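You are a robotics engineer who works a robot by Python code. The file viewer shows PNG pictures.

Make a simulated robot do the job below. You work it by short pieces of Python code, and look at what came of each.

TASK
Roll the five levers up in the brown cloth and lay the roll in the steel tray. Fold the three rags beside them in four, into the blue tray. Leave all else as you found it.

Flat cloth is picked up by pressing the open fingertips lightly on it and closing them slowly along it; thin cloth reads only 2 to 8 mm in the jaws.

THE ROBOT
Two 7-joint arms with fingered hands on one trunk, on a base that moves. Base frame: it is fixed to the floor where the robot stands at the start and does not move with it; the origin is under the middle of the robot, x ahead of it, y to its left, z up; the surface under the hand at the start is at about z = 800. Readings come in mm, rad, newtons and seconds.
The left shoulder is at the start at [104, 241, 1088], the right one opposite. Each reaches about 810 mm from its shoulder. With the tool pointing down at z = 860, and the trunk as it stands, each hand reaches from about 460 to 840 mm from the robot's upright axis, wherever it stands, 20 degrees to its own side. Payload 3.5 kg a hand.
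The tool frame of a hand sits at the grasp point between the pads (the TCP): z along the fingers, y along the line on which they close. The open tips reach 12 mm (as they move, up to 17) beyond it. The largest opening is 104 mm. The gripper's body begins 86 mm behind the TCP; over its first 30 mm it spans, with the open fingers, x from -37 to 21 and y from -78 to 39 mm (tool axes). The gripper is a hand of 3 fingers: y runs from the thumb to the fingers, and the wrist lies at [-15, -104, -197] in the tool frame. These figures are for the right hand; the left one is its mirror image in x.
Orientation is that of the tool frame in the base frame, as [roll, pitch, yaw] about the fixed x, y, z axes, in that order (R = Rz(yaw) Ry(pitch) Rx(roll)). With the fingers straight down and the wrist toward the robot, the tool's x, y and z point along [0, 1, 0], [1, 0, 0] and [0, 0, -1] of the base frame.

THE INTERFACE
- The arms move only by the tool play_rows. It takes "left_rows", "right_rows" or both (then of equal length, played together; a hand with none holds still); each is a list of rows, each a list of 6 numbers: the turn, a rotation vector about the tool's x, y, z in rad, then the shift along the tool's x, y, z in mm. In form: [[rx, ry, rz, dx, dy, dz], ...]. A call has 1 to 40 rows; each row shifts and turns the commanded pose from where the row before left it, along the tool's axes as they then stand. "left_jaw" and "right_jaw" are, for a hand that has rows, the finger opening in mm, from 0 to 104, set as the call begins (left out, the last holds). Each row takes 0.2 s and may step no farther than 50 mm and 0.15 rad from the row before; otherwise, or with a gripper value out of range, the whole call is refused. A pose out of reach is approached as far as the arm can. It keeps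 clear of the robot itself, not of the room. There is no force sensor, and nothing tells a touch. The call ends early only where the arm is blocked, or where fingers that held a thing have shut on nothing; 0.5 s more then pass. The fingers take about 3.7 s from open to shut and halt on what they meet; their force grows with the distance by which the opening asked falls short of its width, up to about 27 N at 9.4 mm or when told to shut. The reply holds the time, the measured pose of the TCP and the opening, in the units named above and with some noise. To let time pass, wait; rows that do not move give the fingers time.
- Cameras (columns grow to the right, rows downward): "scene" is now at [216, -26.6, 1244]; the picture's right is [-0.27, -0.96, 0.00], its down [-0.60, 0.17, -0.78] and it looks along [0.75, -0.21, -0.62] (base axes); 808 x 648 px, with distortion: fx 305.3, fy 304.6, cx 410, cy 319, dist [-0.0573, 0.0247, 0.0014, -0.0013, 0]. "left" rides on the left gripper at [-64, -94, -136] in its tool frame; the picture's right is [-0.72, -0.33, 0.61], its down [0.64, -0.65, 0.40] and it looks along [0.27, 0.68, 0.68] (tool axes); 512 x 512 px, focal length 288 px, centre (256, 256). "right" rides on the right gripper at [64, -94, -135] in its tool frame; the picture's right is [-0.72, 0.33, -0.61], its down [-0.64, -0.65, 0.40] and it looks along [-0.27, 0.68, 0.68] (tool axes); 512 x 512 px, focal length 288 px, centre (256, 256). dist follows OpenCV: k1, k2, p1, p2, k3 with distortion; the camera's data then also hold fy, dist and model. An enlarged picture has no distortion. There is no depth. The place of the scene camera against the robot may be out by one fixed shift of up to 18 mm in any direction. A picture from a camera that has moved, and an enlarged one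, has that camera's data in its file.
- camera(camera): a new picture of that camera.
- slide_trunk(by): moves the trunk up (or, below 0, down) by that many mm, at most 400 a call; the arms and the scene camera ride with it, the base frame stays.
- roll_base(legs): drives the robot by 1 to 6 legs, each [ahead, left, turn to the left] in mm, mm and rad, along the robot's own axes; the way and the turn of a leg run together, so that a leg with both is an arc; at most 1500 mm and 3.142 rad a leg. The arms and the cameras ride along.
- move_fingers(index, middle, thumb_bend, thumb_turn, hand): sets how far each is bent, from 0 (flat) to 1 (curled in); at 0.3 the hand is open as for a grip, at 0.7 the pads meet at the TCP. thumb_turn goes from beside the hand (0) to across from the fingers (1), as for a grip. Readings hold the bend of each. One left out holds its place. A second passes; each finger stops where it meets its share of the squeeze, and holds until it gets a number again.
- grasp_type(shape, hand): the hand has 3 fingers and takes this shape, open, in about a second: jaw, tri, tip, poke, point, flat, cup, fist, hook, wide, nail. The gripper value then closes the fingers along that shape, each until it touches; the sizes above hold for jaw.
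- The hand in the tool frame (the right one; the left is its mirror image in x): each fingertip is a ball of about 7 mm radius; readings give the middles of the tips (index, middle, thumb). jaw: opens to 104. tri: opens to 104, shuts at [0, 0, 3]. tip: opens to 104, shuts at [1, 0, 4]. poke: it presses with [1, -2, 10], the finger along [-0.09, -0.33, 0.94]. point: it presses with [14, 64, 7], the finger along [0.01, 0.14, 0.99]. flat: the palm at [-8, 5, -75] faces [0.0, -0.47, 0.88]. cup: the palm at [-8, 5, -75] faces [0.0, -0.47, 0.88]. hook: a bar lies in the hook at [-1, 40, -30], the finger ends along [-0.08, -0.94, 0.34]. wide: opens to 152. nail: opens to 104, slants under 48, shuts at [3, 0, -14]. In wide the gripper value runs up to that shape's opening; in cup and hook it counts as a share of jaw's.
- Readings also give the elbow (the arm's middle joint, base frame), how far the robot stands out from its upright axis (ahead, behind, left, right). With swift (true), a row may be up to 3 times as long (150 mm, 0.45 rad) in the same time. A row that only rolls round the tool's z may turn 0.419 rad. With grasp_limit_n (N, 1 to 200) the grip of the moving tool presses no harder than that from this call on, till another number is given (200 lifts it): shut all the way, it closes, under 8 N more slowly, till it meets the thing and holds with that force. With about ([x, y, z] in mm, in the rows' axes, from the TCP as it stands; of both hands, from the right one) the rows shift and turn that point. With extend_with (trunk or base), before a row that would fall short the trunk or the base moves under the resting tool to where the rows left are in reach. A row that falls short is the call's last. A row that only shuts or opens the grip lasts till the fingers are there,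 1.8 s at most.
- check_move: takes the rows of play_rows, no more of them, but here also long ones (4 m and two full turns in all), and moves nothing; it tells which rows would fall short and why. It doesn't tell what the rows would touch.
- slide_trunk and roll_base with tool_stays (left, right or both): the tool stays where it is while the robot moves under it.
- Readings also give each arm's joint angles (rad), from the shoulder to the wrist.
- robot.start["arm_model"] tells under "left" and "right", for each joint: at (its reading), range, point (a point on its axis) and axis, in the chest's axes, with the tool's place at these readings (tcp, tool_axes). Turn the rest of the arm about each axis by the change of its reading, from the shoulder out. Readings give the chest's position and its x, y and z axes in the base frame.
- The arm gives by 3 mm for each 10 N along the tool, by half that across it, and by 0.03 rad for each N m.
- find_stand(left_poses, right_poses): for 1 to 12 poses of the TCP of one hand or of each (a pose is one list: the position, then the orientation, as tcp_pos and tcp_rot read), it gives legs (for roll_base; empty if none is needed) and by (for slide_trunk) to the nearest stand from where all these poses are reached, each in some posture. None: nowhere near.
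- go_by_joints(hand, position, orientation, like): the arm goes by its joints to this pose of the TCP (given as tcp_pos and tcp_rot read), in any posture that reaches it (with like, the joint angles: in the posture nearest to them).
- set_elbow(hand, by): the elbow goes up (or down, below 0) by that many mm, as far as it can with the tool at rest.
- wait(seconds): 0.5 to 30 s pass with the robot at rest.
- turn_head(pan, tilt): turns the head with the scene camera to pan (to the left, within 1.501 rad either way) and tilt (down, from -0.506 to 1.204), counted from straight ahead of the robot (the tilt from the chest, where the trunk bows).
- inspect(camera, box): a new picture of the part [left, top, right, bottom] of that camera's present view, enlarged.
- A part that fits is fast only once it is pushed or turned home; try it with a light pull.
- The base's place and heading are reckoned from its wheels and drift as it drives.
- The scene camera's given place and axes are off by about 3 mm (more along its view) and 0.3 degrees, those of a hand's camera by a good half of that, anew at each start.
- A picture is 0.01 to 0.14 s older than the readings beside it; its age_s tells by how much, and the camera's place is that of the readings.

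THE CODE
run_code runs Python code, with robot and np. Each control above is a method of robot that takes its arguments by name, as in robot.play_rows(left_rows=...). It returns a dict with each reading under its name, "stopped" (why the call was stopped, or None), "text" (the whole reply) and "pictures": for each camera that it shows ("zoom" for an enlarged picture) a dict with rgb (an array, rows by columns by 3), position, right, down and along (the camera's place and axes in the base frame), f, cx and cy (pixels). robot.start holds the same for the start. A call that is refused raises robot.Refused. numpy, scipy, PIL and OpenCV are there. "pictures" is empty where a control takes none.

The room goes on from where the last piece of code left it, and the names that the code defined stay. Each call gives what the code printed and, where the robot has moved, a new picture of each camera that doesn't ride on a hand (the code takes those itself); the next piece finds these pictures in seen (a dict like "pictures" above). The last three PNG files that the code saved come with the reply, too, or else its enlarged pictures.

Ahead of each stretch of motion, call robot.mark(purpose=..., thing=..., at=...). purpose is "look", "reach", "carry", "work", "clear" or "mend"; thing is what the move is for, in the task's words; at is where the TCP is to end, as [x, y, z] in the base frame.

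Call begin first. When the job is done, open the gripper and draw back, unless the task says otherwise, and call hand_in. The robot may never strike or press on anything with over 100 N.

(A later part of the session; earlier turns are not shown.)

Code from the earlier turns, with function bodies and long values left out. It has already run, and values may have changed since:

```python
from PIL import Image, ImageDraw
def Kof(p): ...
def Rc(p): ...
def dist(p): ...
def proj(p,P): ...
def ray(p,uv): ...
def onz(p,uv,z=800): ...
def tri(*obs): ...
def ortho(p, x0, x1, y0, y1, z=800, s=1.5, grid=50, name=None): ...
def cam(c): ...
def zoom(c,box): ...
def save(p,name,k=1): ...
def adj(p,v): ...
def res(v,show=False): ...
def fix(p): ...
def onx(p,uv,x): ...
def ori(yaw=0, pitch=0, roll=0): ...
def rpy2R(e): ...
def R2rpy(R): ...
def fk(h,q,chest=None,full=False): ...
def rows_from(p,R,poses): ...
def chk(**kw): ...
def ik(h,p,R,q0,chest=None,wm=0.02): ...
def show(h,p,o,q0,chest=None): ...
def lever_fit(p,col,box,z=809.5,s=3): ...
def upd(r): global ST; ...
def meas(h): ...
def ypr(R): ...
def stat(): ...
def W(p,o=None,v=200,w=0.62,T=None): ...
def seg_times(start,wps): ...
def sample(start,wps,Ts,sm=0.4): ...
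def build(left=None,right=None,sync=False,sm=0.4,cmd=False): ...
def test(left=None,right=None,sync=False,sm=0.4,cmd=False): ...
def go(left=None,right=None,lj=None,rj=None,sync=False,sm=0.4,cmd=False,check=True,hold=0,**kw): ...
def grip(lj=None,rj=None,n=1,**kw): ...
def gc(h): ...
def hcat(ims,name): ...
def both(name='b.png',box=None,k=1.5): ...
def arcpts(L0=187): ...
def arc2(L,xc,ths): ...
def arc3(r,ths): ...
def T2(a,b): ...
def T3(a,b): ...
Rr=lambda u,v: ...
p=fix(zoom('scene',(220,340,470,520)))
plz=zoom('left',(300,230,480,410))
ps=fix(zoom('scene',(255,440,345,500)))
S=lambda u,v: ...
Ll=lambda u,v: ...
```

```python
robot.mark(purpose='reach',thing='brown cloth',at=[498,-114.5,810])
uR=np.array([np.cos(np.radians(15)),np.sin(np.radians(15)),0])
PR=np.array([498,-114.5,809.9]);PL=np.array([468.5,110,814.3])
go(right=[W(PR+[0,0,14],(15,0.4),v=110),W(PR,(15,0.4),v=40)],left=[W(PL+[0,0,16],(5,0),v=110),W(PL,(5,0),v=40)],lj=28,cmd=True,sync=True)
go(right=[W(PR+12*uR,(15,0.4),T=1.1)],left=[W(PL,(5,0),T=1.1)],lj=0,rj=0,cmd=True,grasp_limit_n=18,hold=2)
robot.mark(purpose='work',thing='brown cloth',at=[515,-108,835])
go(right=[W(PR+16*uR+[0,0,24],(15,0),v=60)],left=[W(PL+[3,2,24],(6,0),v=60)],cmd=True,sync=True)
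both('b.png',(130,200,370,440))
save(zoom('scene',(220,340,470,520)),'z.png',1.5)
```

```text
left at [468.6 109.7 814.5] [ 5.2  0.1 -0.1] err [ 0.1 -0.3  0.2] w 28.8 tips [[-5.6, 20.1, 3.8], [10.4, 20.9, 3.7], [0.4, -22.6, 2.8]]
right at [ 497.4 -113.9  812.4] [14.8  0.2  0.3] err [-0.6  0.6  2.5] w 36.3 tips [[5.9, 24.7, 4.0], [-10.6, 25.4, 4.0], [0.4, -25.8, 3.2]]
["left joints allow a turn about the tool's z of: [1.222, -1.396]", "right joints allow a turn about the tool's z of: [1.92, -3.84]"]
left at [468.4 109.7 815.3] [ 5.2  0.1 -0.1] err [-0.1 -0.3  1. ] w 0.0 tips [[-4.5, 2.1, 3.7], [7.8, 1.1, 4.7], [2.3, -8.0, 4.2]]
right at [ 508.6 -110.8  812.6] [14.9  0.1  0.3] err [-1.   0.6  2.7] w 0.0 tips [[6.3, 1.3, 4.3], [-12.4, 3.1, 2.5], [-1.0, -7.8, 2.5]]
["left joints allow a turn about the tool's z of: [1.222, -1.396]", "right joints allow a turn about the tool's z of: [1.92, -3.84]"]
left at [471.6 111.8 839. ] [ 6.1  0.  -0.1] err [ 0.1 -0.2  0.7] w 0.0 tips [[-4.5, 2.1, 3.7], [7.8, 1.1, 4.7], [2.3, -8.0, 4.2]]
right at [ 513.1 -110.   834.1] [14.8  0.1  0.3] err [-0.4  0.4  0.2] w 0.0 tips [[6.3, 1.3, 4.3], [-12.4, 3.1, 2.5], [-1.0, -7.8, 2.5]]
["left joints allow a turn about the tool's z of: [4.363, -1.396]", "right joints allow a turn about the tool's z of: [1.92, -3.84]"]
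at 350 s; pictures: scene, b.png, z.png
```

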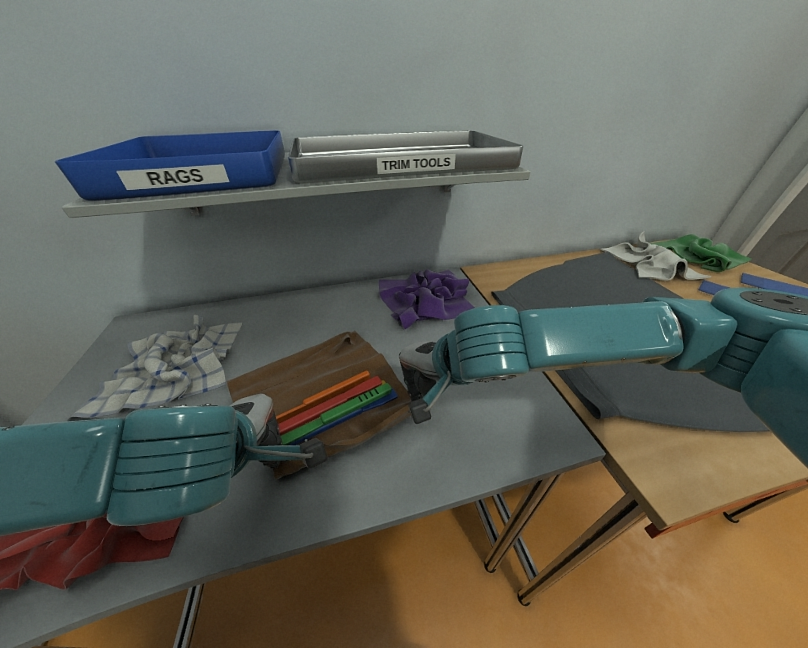

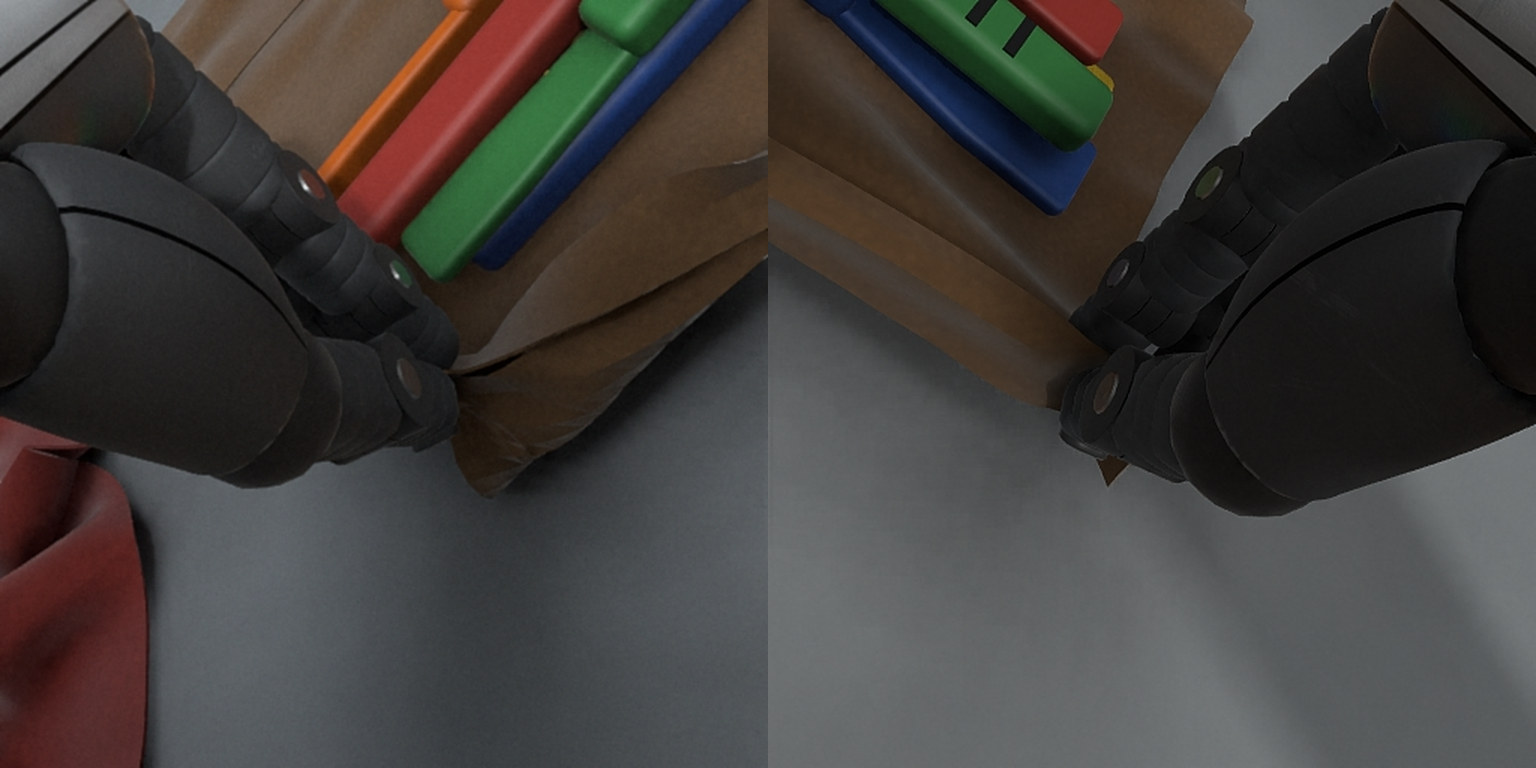

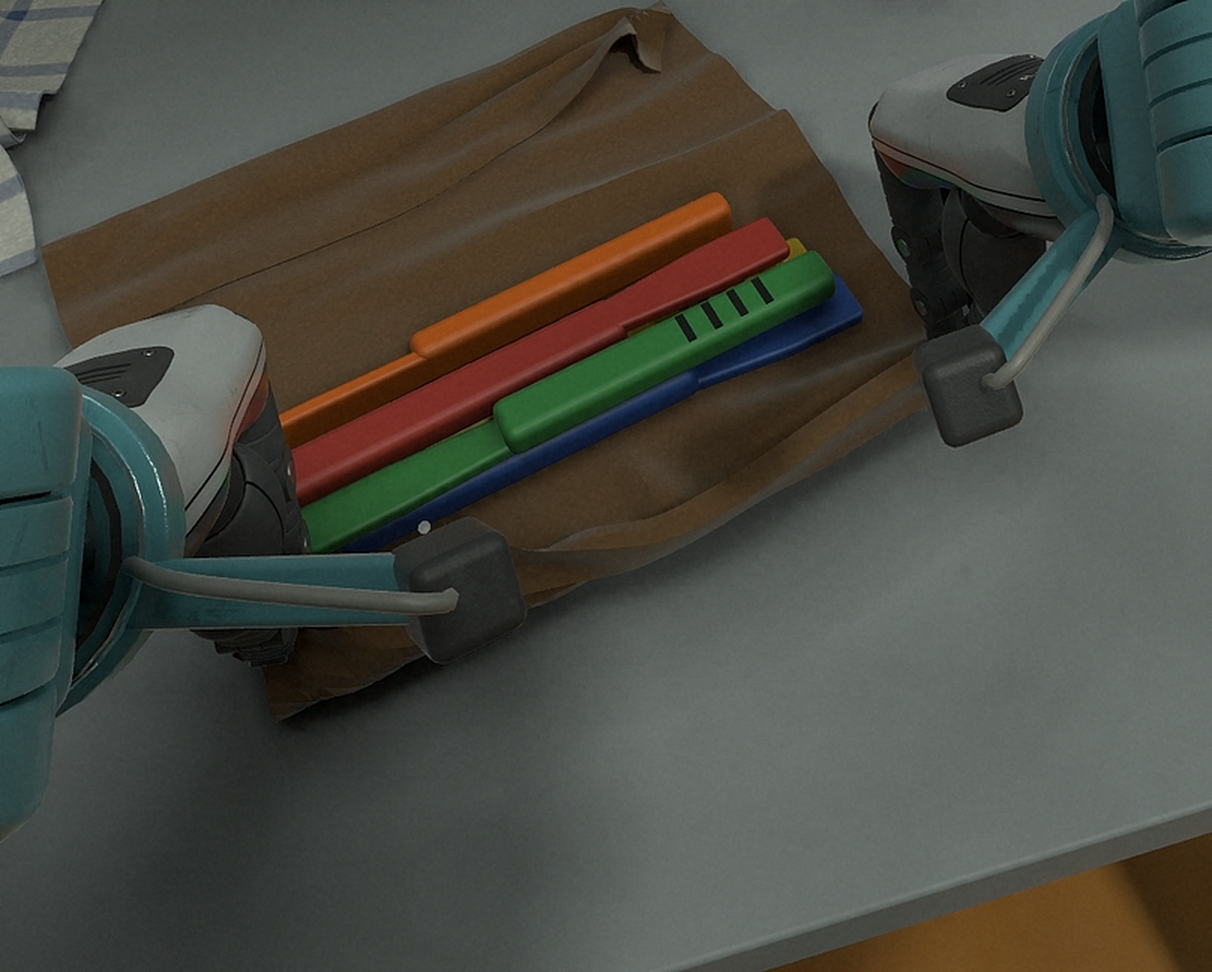

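```python
pr=cam('right');pl=cam('left');p=fix(zoom('scene',(220,340,470,520)))
a=ortho(p,430,660,-150,170,z=803,s=2.5,grid=20)
b=ortho(pr,430,660,-150,170,z=803,s=2.5,grid=20)
hcat([a,b],'o.png')
both('b.png')
```

```text
at 350 s; pictures: o.png, b.png
```

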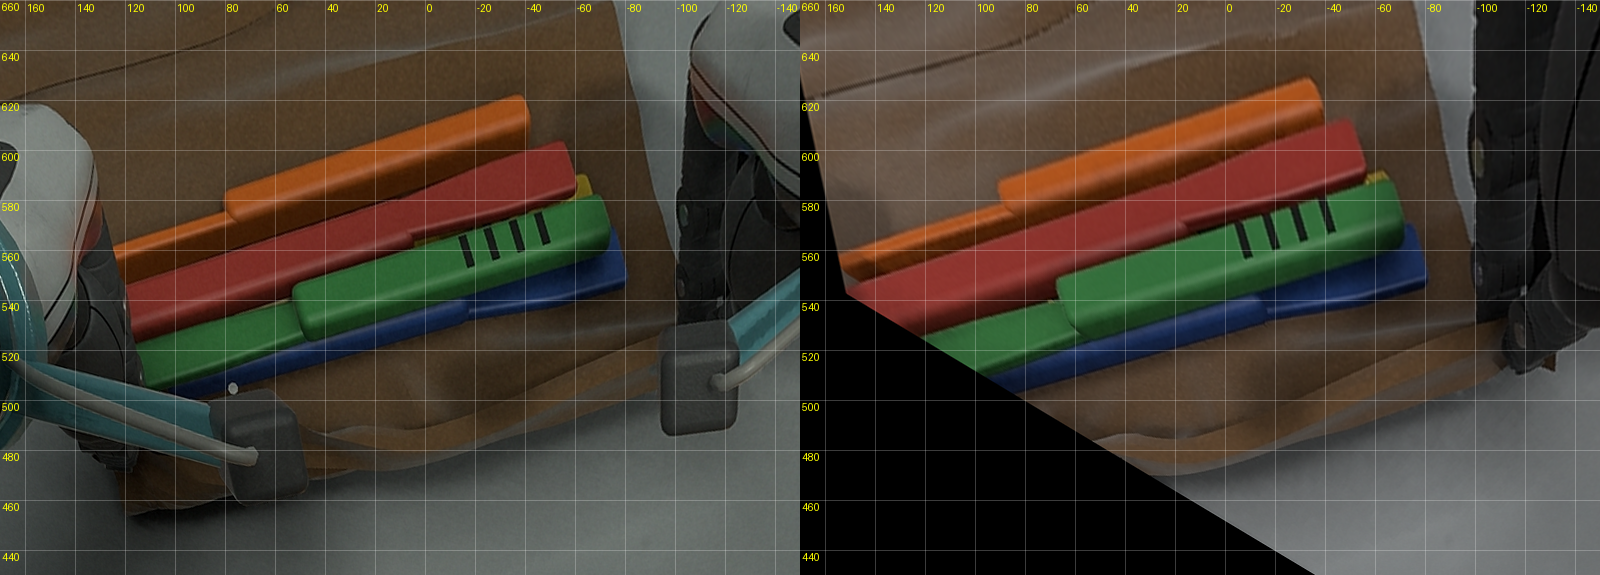

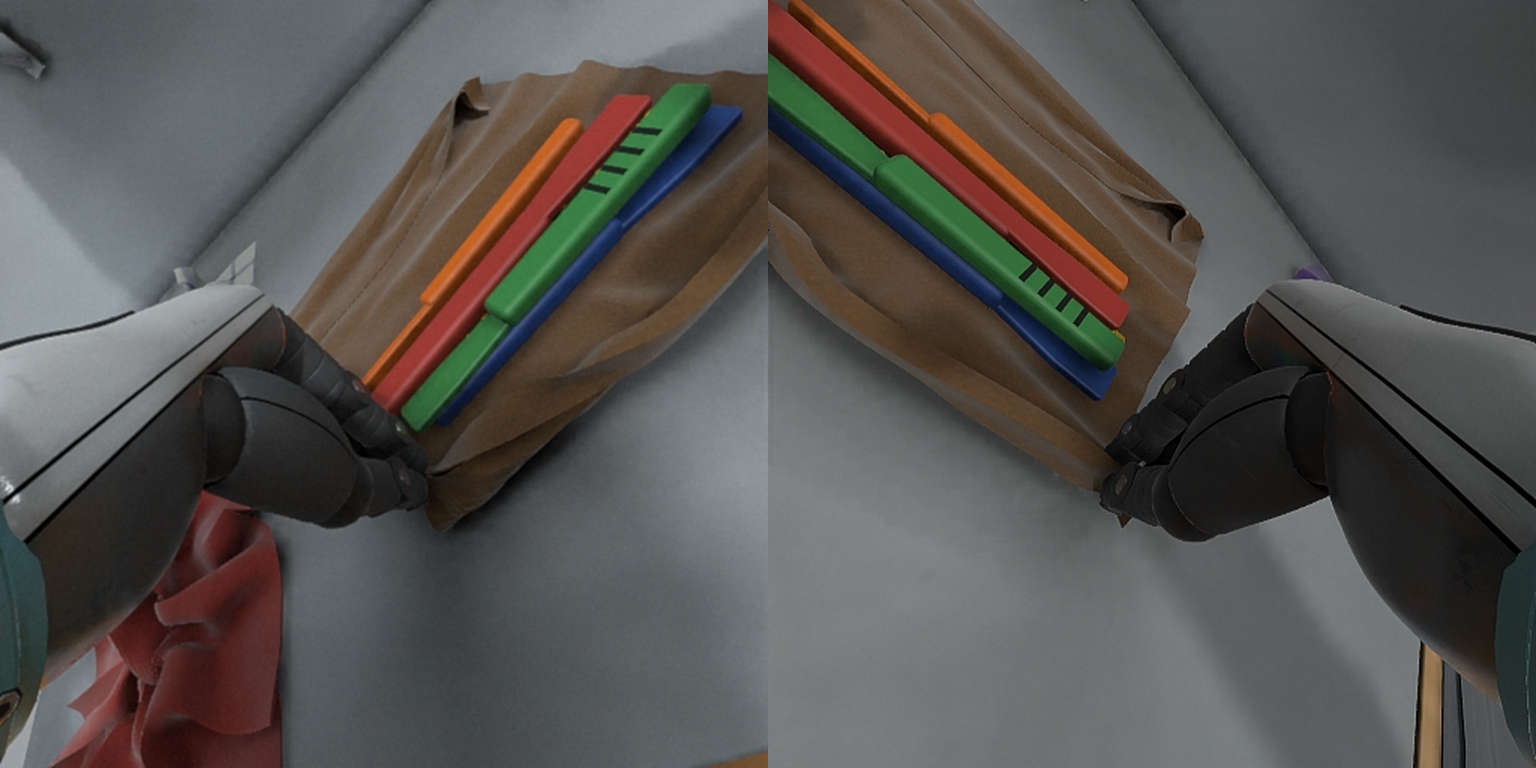

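```python
hB=17.5;B=np.array([520,22,0.]);uB=np.array([np.cos(np.radians(hB)),np.sin(np.radians(hB)),0]);aB=np.array([-uB[1],uB[0],0])
def BF(u,a,z): return B+u*uB+a*aB+[0,0,z]
robot.mark(purpose='work',thing='brown cloth',at=list(BF(25,-121,850)))
go(right=[W(BF(-24,-123,852),(16,0),v=70),W(BF(2,-122,858),(17,0),v=70),W(BF(24,-121,852),(17.5,0),v=60)],
   left=[W(BF(-8,105,861),(10,0),v=70),W(BF(14,110,866),(14,0),v=70),W(BF(34,113,858),(16,0),v=60)],cmd=True,sync=True)
both('b.png')
save(zoom('scene',(220,340,470,520)),'z.png',1.5)
```

```text
left at [518.7 140.  858.2] [16.1  0.2 -0.4] err [0.3 0.  0.2] w 0.0 tips [[-4.5, 2.1, 3.7], [9.5, -0.1, 4.4], [2.3, -8.0, 4.2]]
right at [578.9 -85.6 852.1] [17.6 -0.2  0.2] err [-0.4  0.6  0.1] w 0.0 tips [[6.3, 1.3, 4.3], [-12.4, 3.1, 2.5], [-1.0, -7.8, 2.5]]
["left joints allow a turn about the tool's z of: [4.189, -1.92]", "right joints allow a turn about the tool's z of: [2.443, -2.269]"]
at 352 s; pictures: scene, b.png, z.png
```

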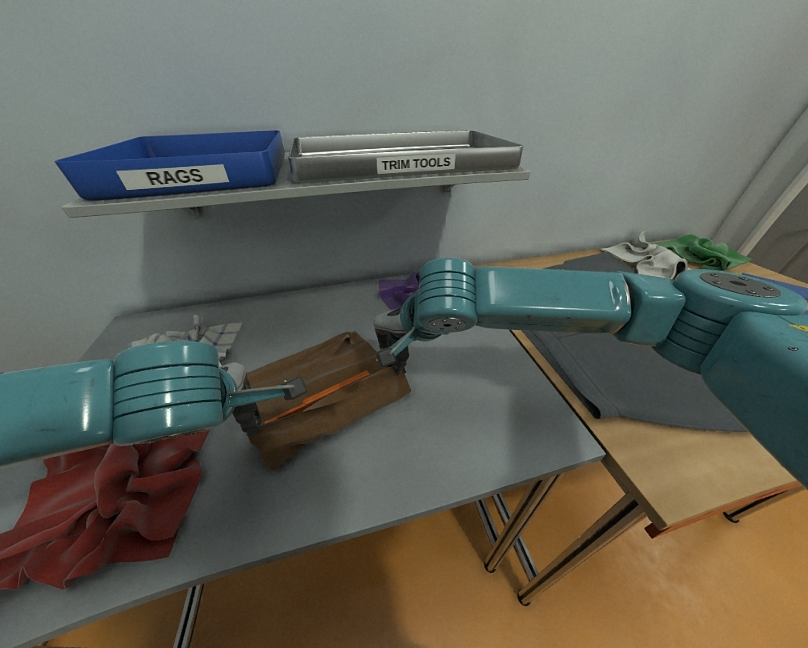

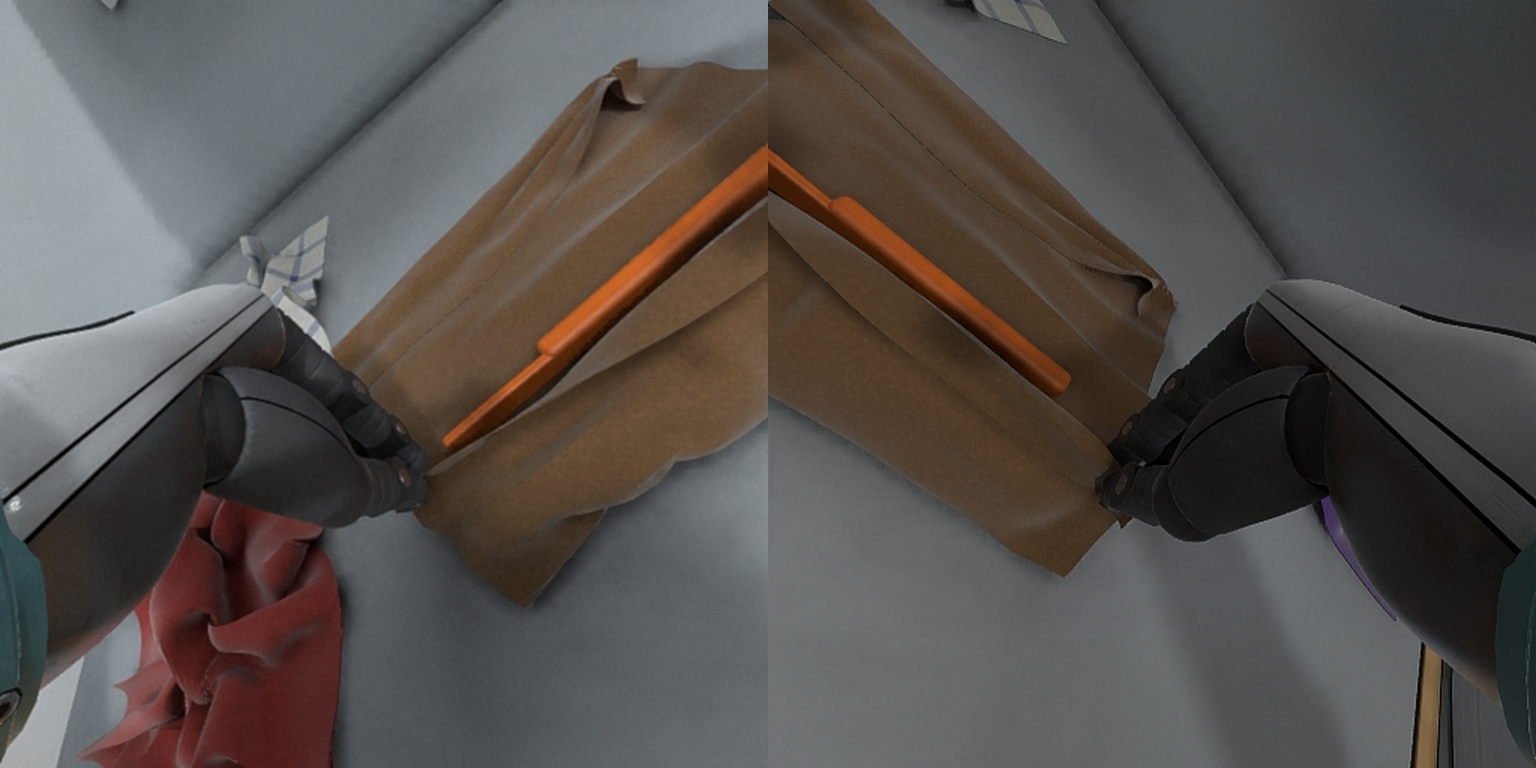

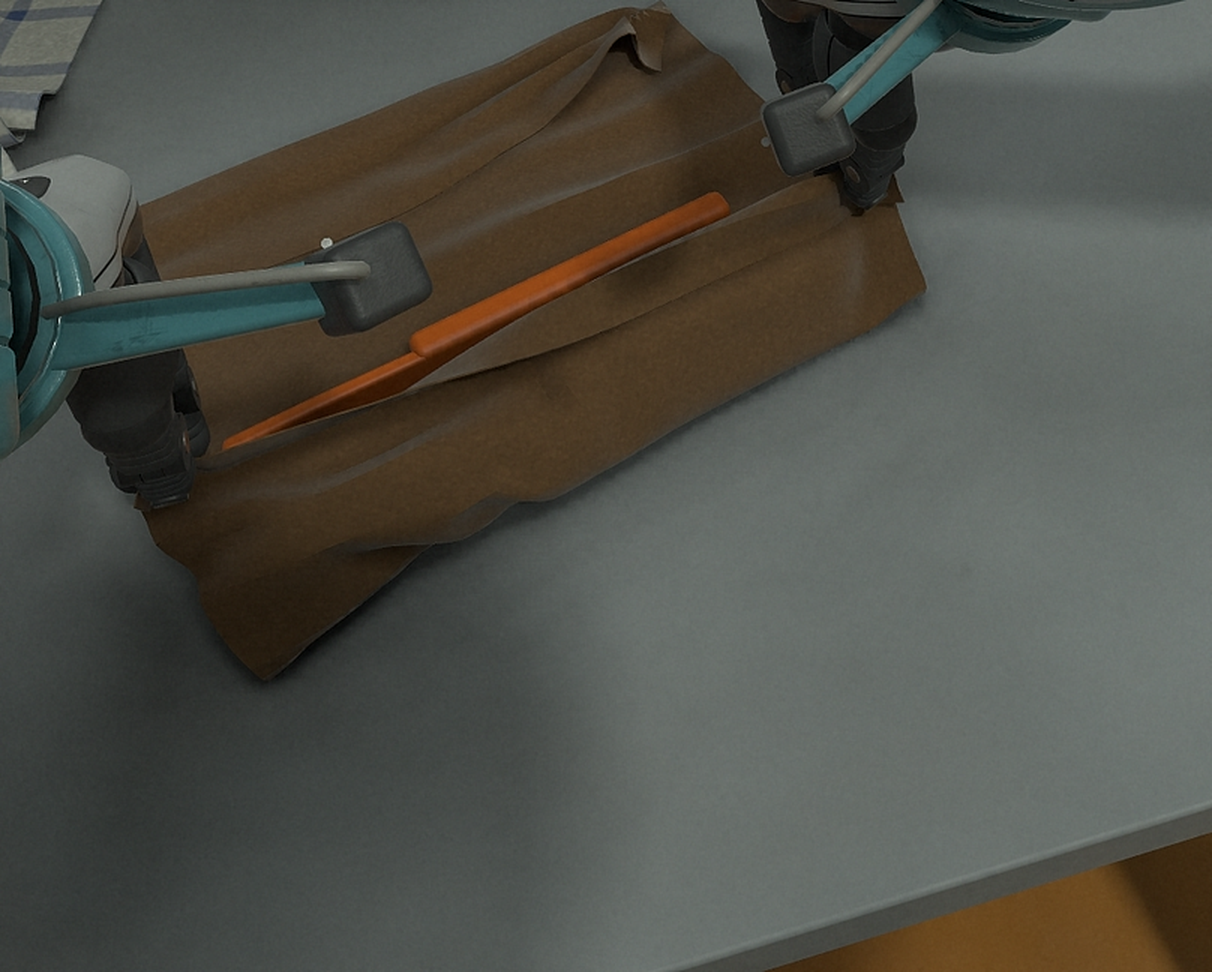

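```python
robot.mark(purpose='work',thing='brown cloth',at=list(BF(58,-121,840)))
go(right=[W(BF(42,-121,848),(17.5,0),v=55),W(BF(58,-121,840),(17.5,0),v=45)],
   left=[W(BF(56,116,852),(17,0),v=55),W(BF(74,118,840),(17.5,0),v=45)],cmd=True,sync=True)
both('b.png')
p=fix(zoom('scene',(220,330,450,490)));save(p,'z.png',1.5)
ortho(p,450,680,-140,190,z=803,s=2.7,grid=20,name='o.png')
```

```text
left at [555.  156.9 840.2] [17.5 -0.1 -0.2] err [-0.1  0.1  0.2] w 0.0 tips [[-4.5, 2.1, 3.7], [9.5, -0.1, 4.4], [2.3, -8.0, 4.2]]
right at [611.6 -75.1 840.4] [17.6 -0.2  0.3] err [-0.1  0.9  0.4] w 0.0 tips [[6.3, 1.3, 4.3], [-12.4, 3.1, 2.5], [-1.0, -7.8, 2.5]]
["left joints allow a turn about the tool's z of: [4.014, -1.745]", "right joints allow a turn about the tool's z of: [2.094, -1.745]"]
at 354 s; pictures: scene, b.png, z.png, o.png
```

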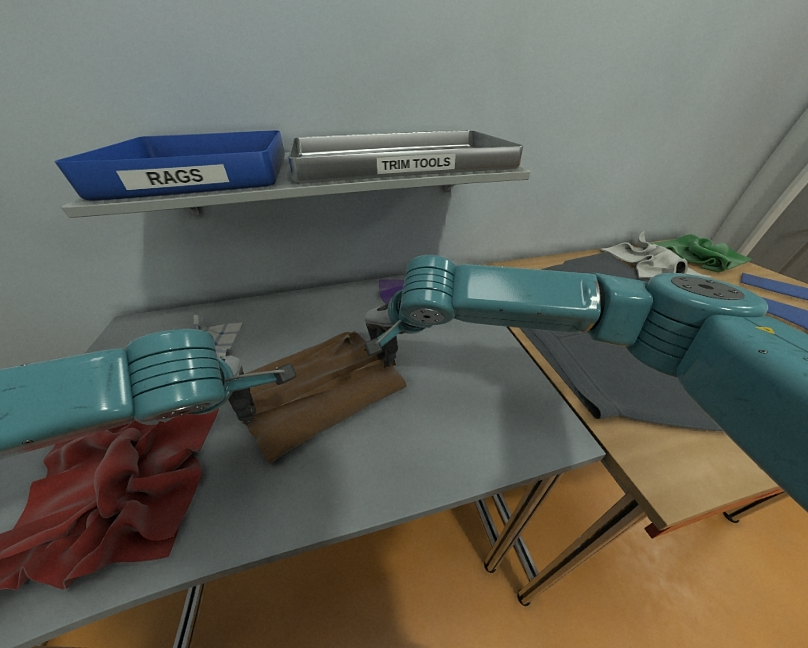

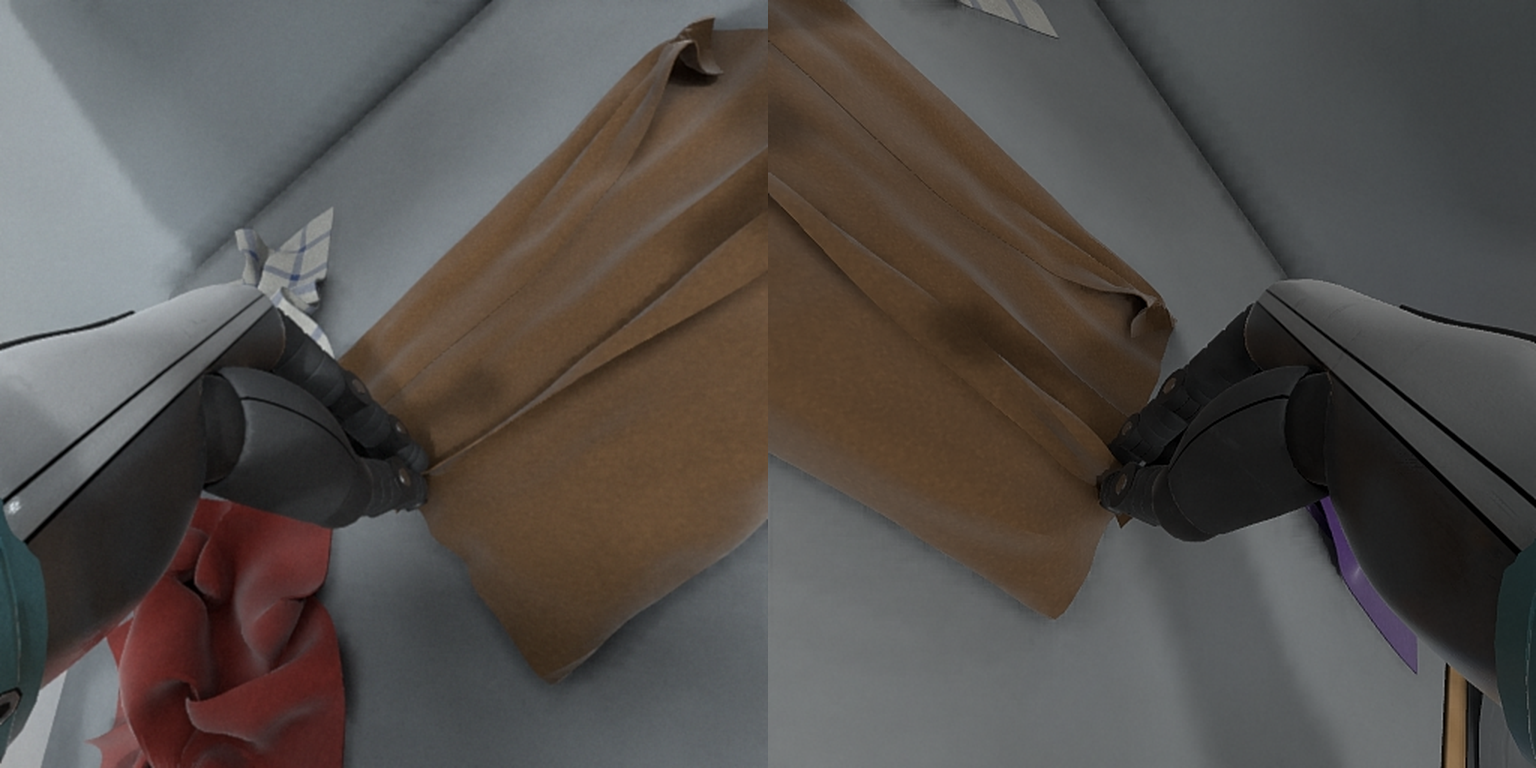

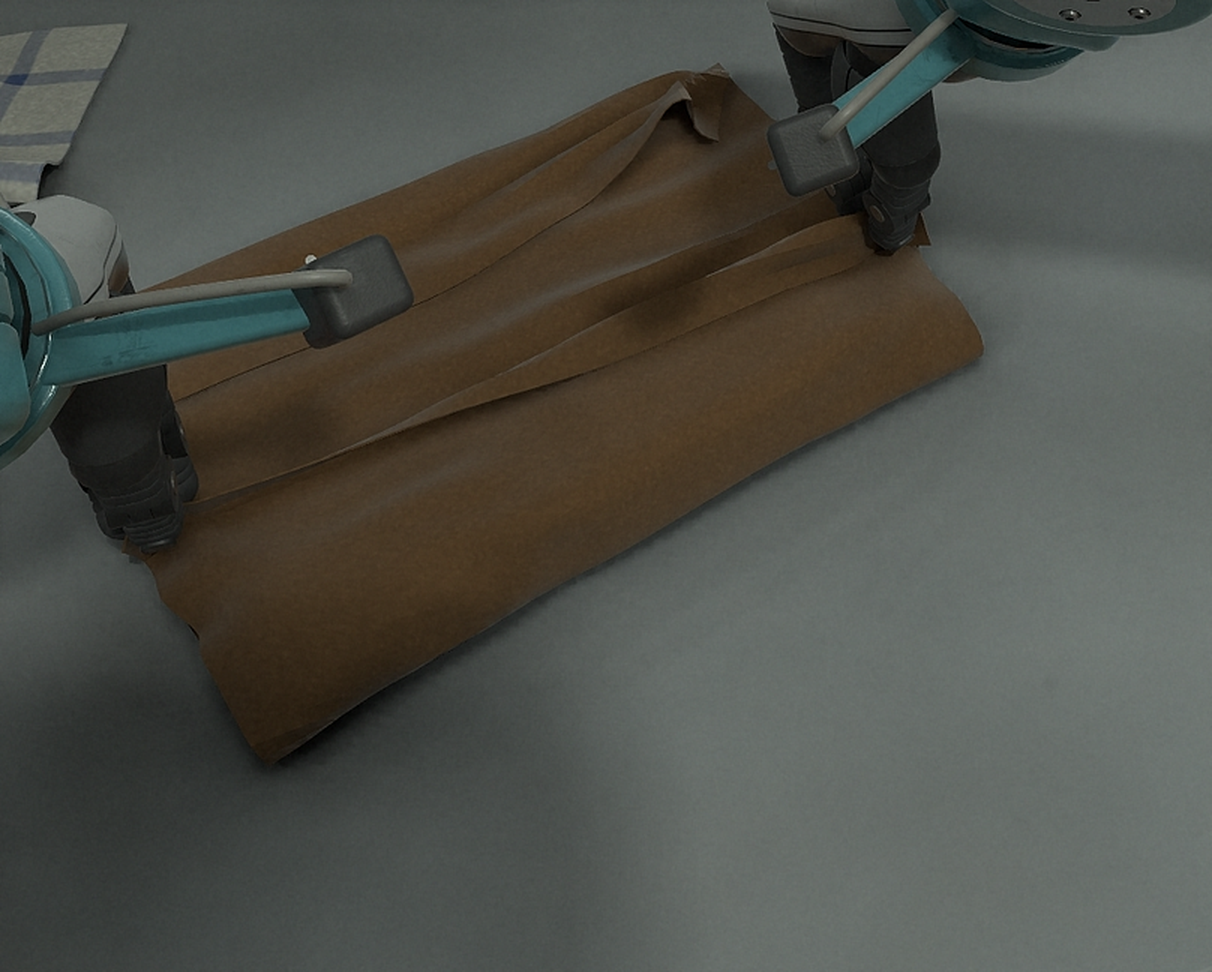

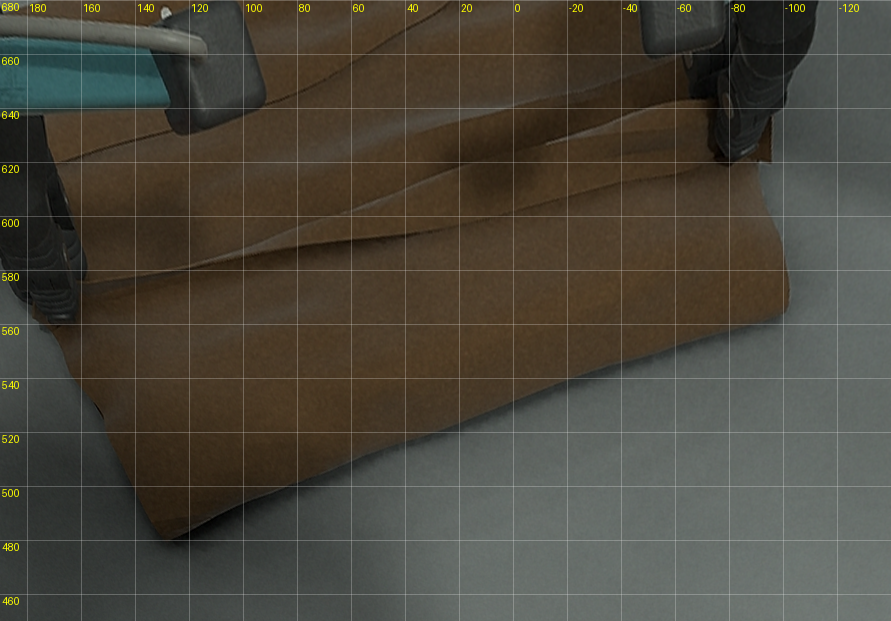

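```python
robot.mark(purpose='work',thing='brown cloth',at=list(BF(74,-121,826)))
go(right=[W(BF(74,-121,826),(17.5,0),v=40)],left=[W(BF(92,119,824),(17.5,0),v=40)],cmd=True,sync=True)
robot.mark(purpose='clear',thing='brown cloth',at=list(BF(120,-115,860)))
go(right=[W(BF(76,-121,826),(17.5,0),T=0.4),W(BF(104,-121,823),(17.5,0),T=0.7),W(BF(122,-118,858),(17.5,0),v=90)],
   left=[W(BF(94,119,824),(17.5,0),T=0.4),W(BF(118,120,822),(17.5,0),T=0.7),W(BF(130,122,858),(17.5,0),v=90)],lj=30,rj=30,cmd=True,sync=True)
both('b.png')
p=fix(zoom('scene',(220,330,450,490)));save(p,'z.png',1.5)
ortho(p,450,770,-140,240,z=803,s=2.4,grid=20,name='o.png')
```

```text
left at [571.6 162.8 824.6] [17.5 -0.1 -0.3] err [-0.4 -0.4  0.6] w 0.0 tips [[-4.5, 2.1, 3.7], [9.5, -0.1, 4.4], [2.0, -7.5, 4.2]]
right at [626.8 -70.2 826.2] [17.6 -0.2  0.3] err [-0.2  0.9  0.2] w 0.0 tips [[6.3, 1.3, 4.3], [-12.4, 3.1, 2.5], [-1.0, -7.8, 2.5]]
["left joints allow a turn about the tool's z of: [3.665, -1.92]", "right joints allow a turn about the tool's z of: [1.745, -1.571]"]
left at [607.4 177.4 858.8] [17.5 -0.1 -0.2] err [ 0.1 -0.   0.8] w 30.8 tips [[-5.9, 22.2, 3.2], [10.9, 21.4, 3.7], [0.3, -23.3, 2.7]]
right at [671.7 -53.5 857.7] [17.6 -0.2  0.3] err [-0.1  0.4 -0.3] w 30.1 tips [[6.2, 22.5, 3.7], [-11.4, 21.9, 4.4], [-0.3, -23.3, 3.3]]
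["left joints allow a turn about the tool's z of: [2.443, -1.92]", "right joints allow a turn about the tool's z of: [1.396, -1.047]"]
at 359 s; pictures: scene, b.png, z.png, o.png
```

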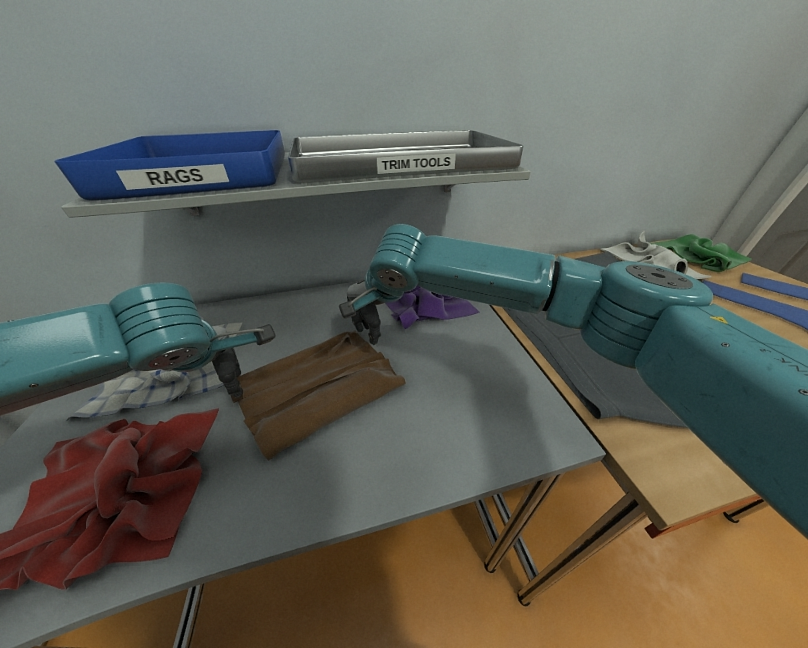

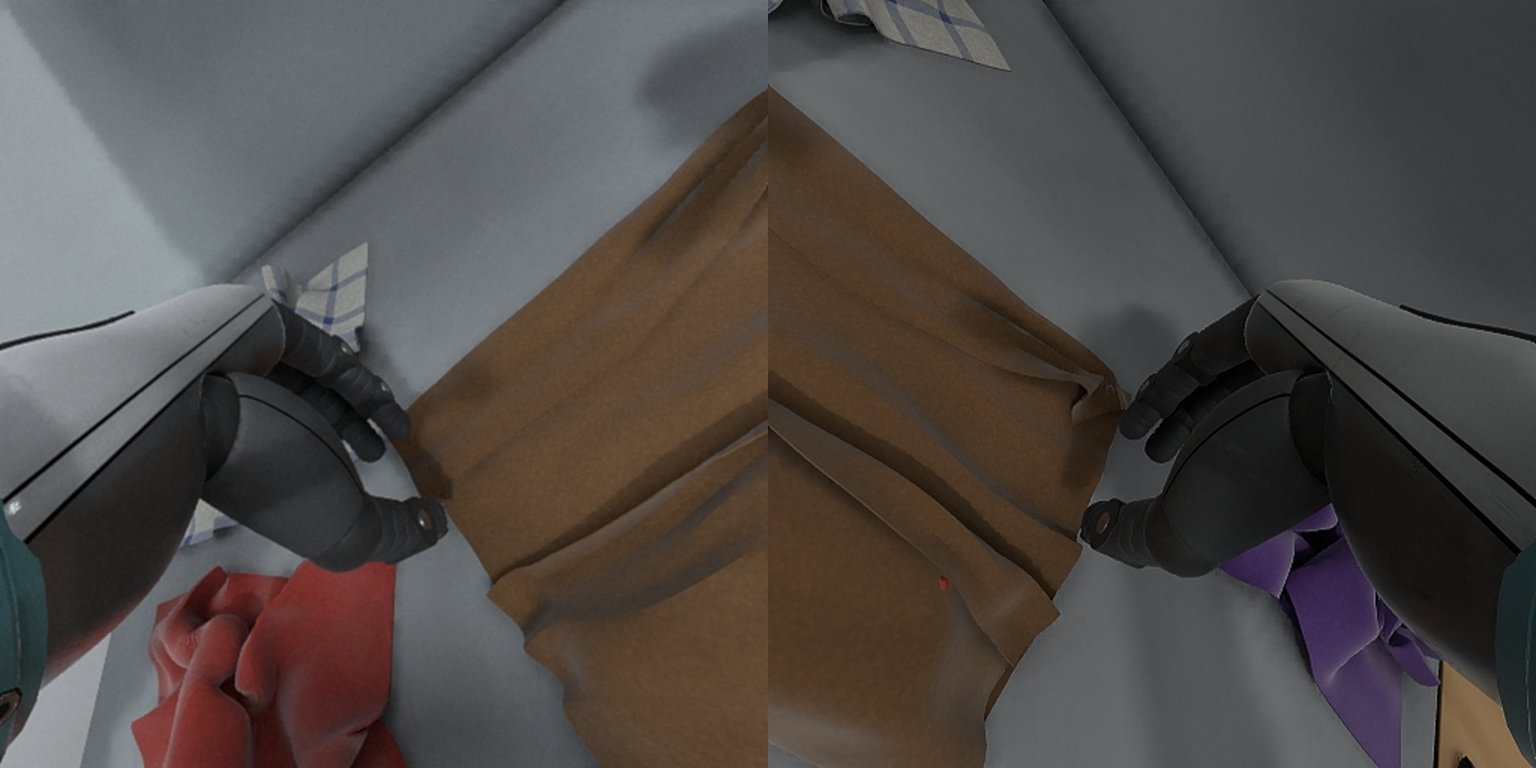

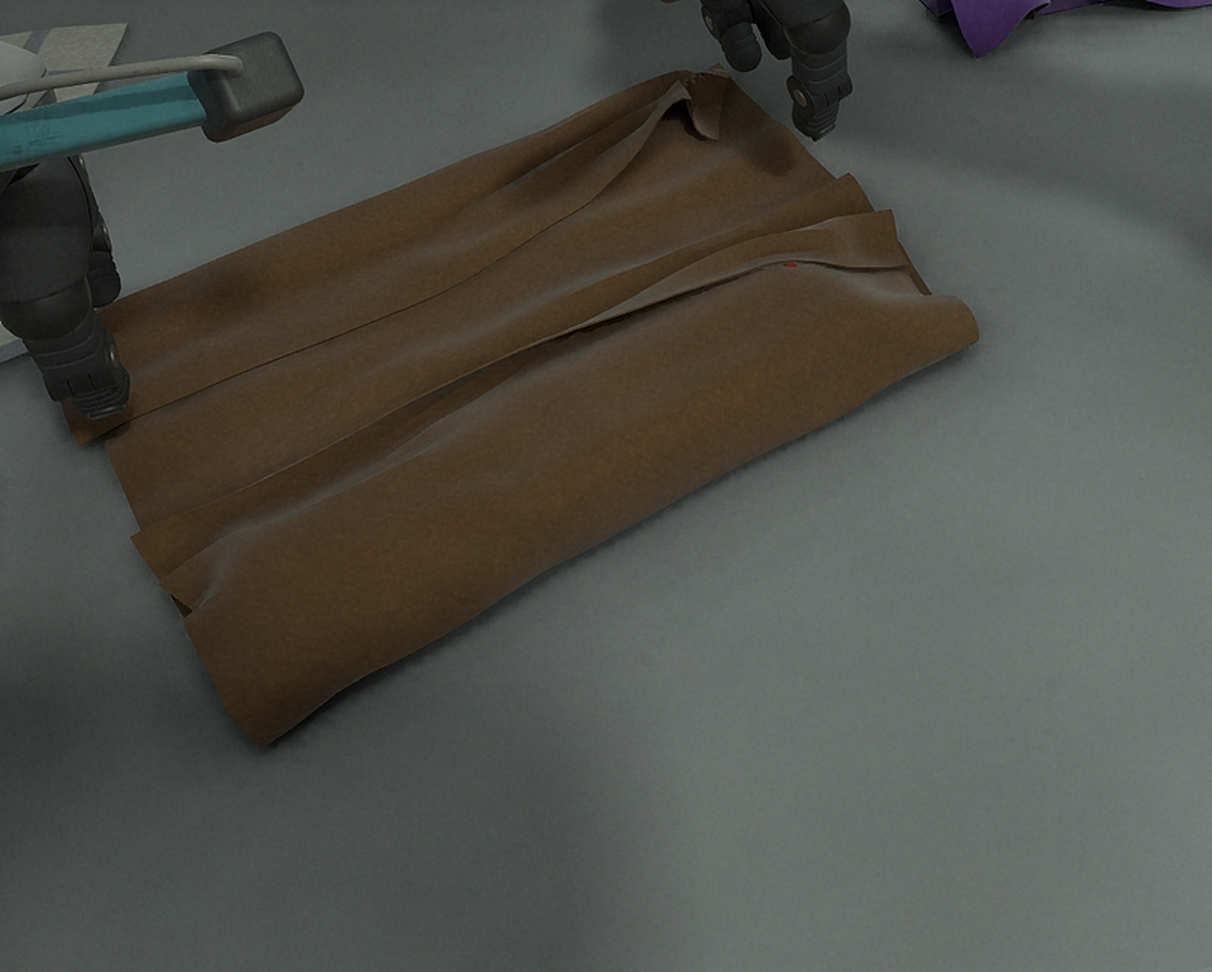

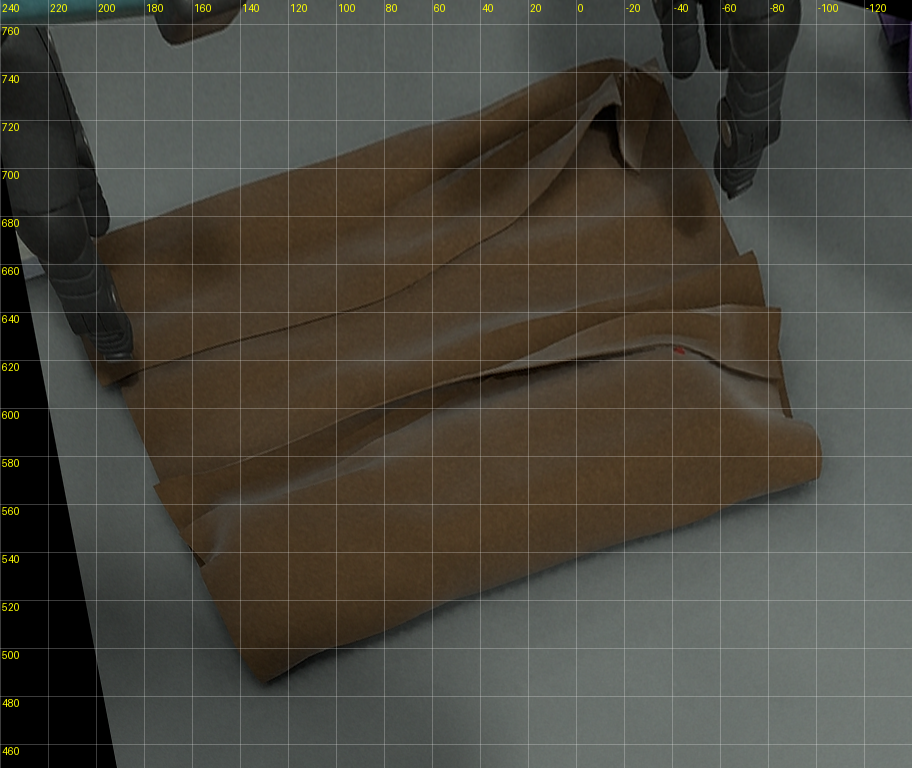

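```python
prz=zoom('right',(110,190,290,370));plz=zoom('left',(230,220,410,400));ps=fix(zoom('scene',(315,322,385,372)))
hcat([Image.fromarray(plz['rgb']).resize((800,800),Image.LANCZOS),Image.fromarray(prz['rgb']).resize((800,800),Image.LANCZOS)],'b.png')
save(ps,'s.png',1.2)
pl=cam('left');pr=cam('right')
hcat([ortho(pl,570,700,100,230,z=803,s=5,grid=10),ortho(pr,650,780,-70,60,z=803,s=5,grid=10)],'o.png')
```

```text
at 359 s; pictures: b.png, s.png, o.png
```

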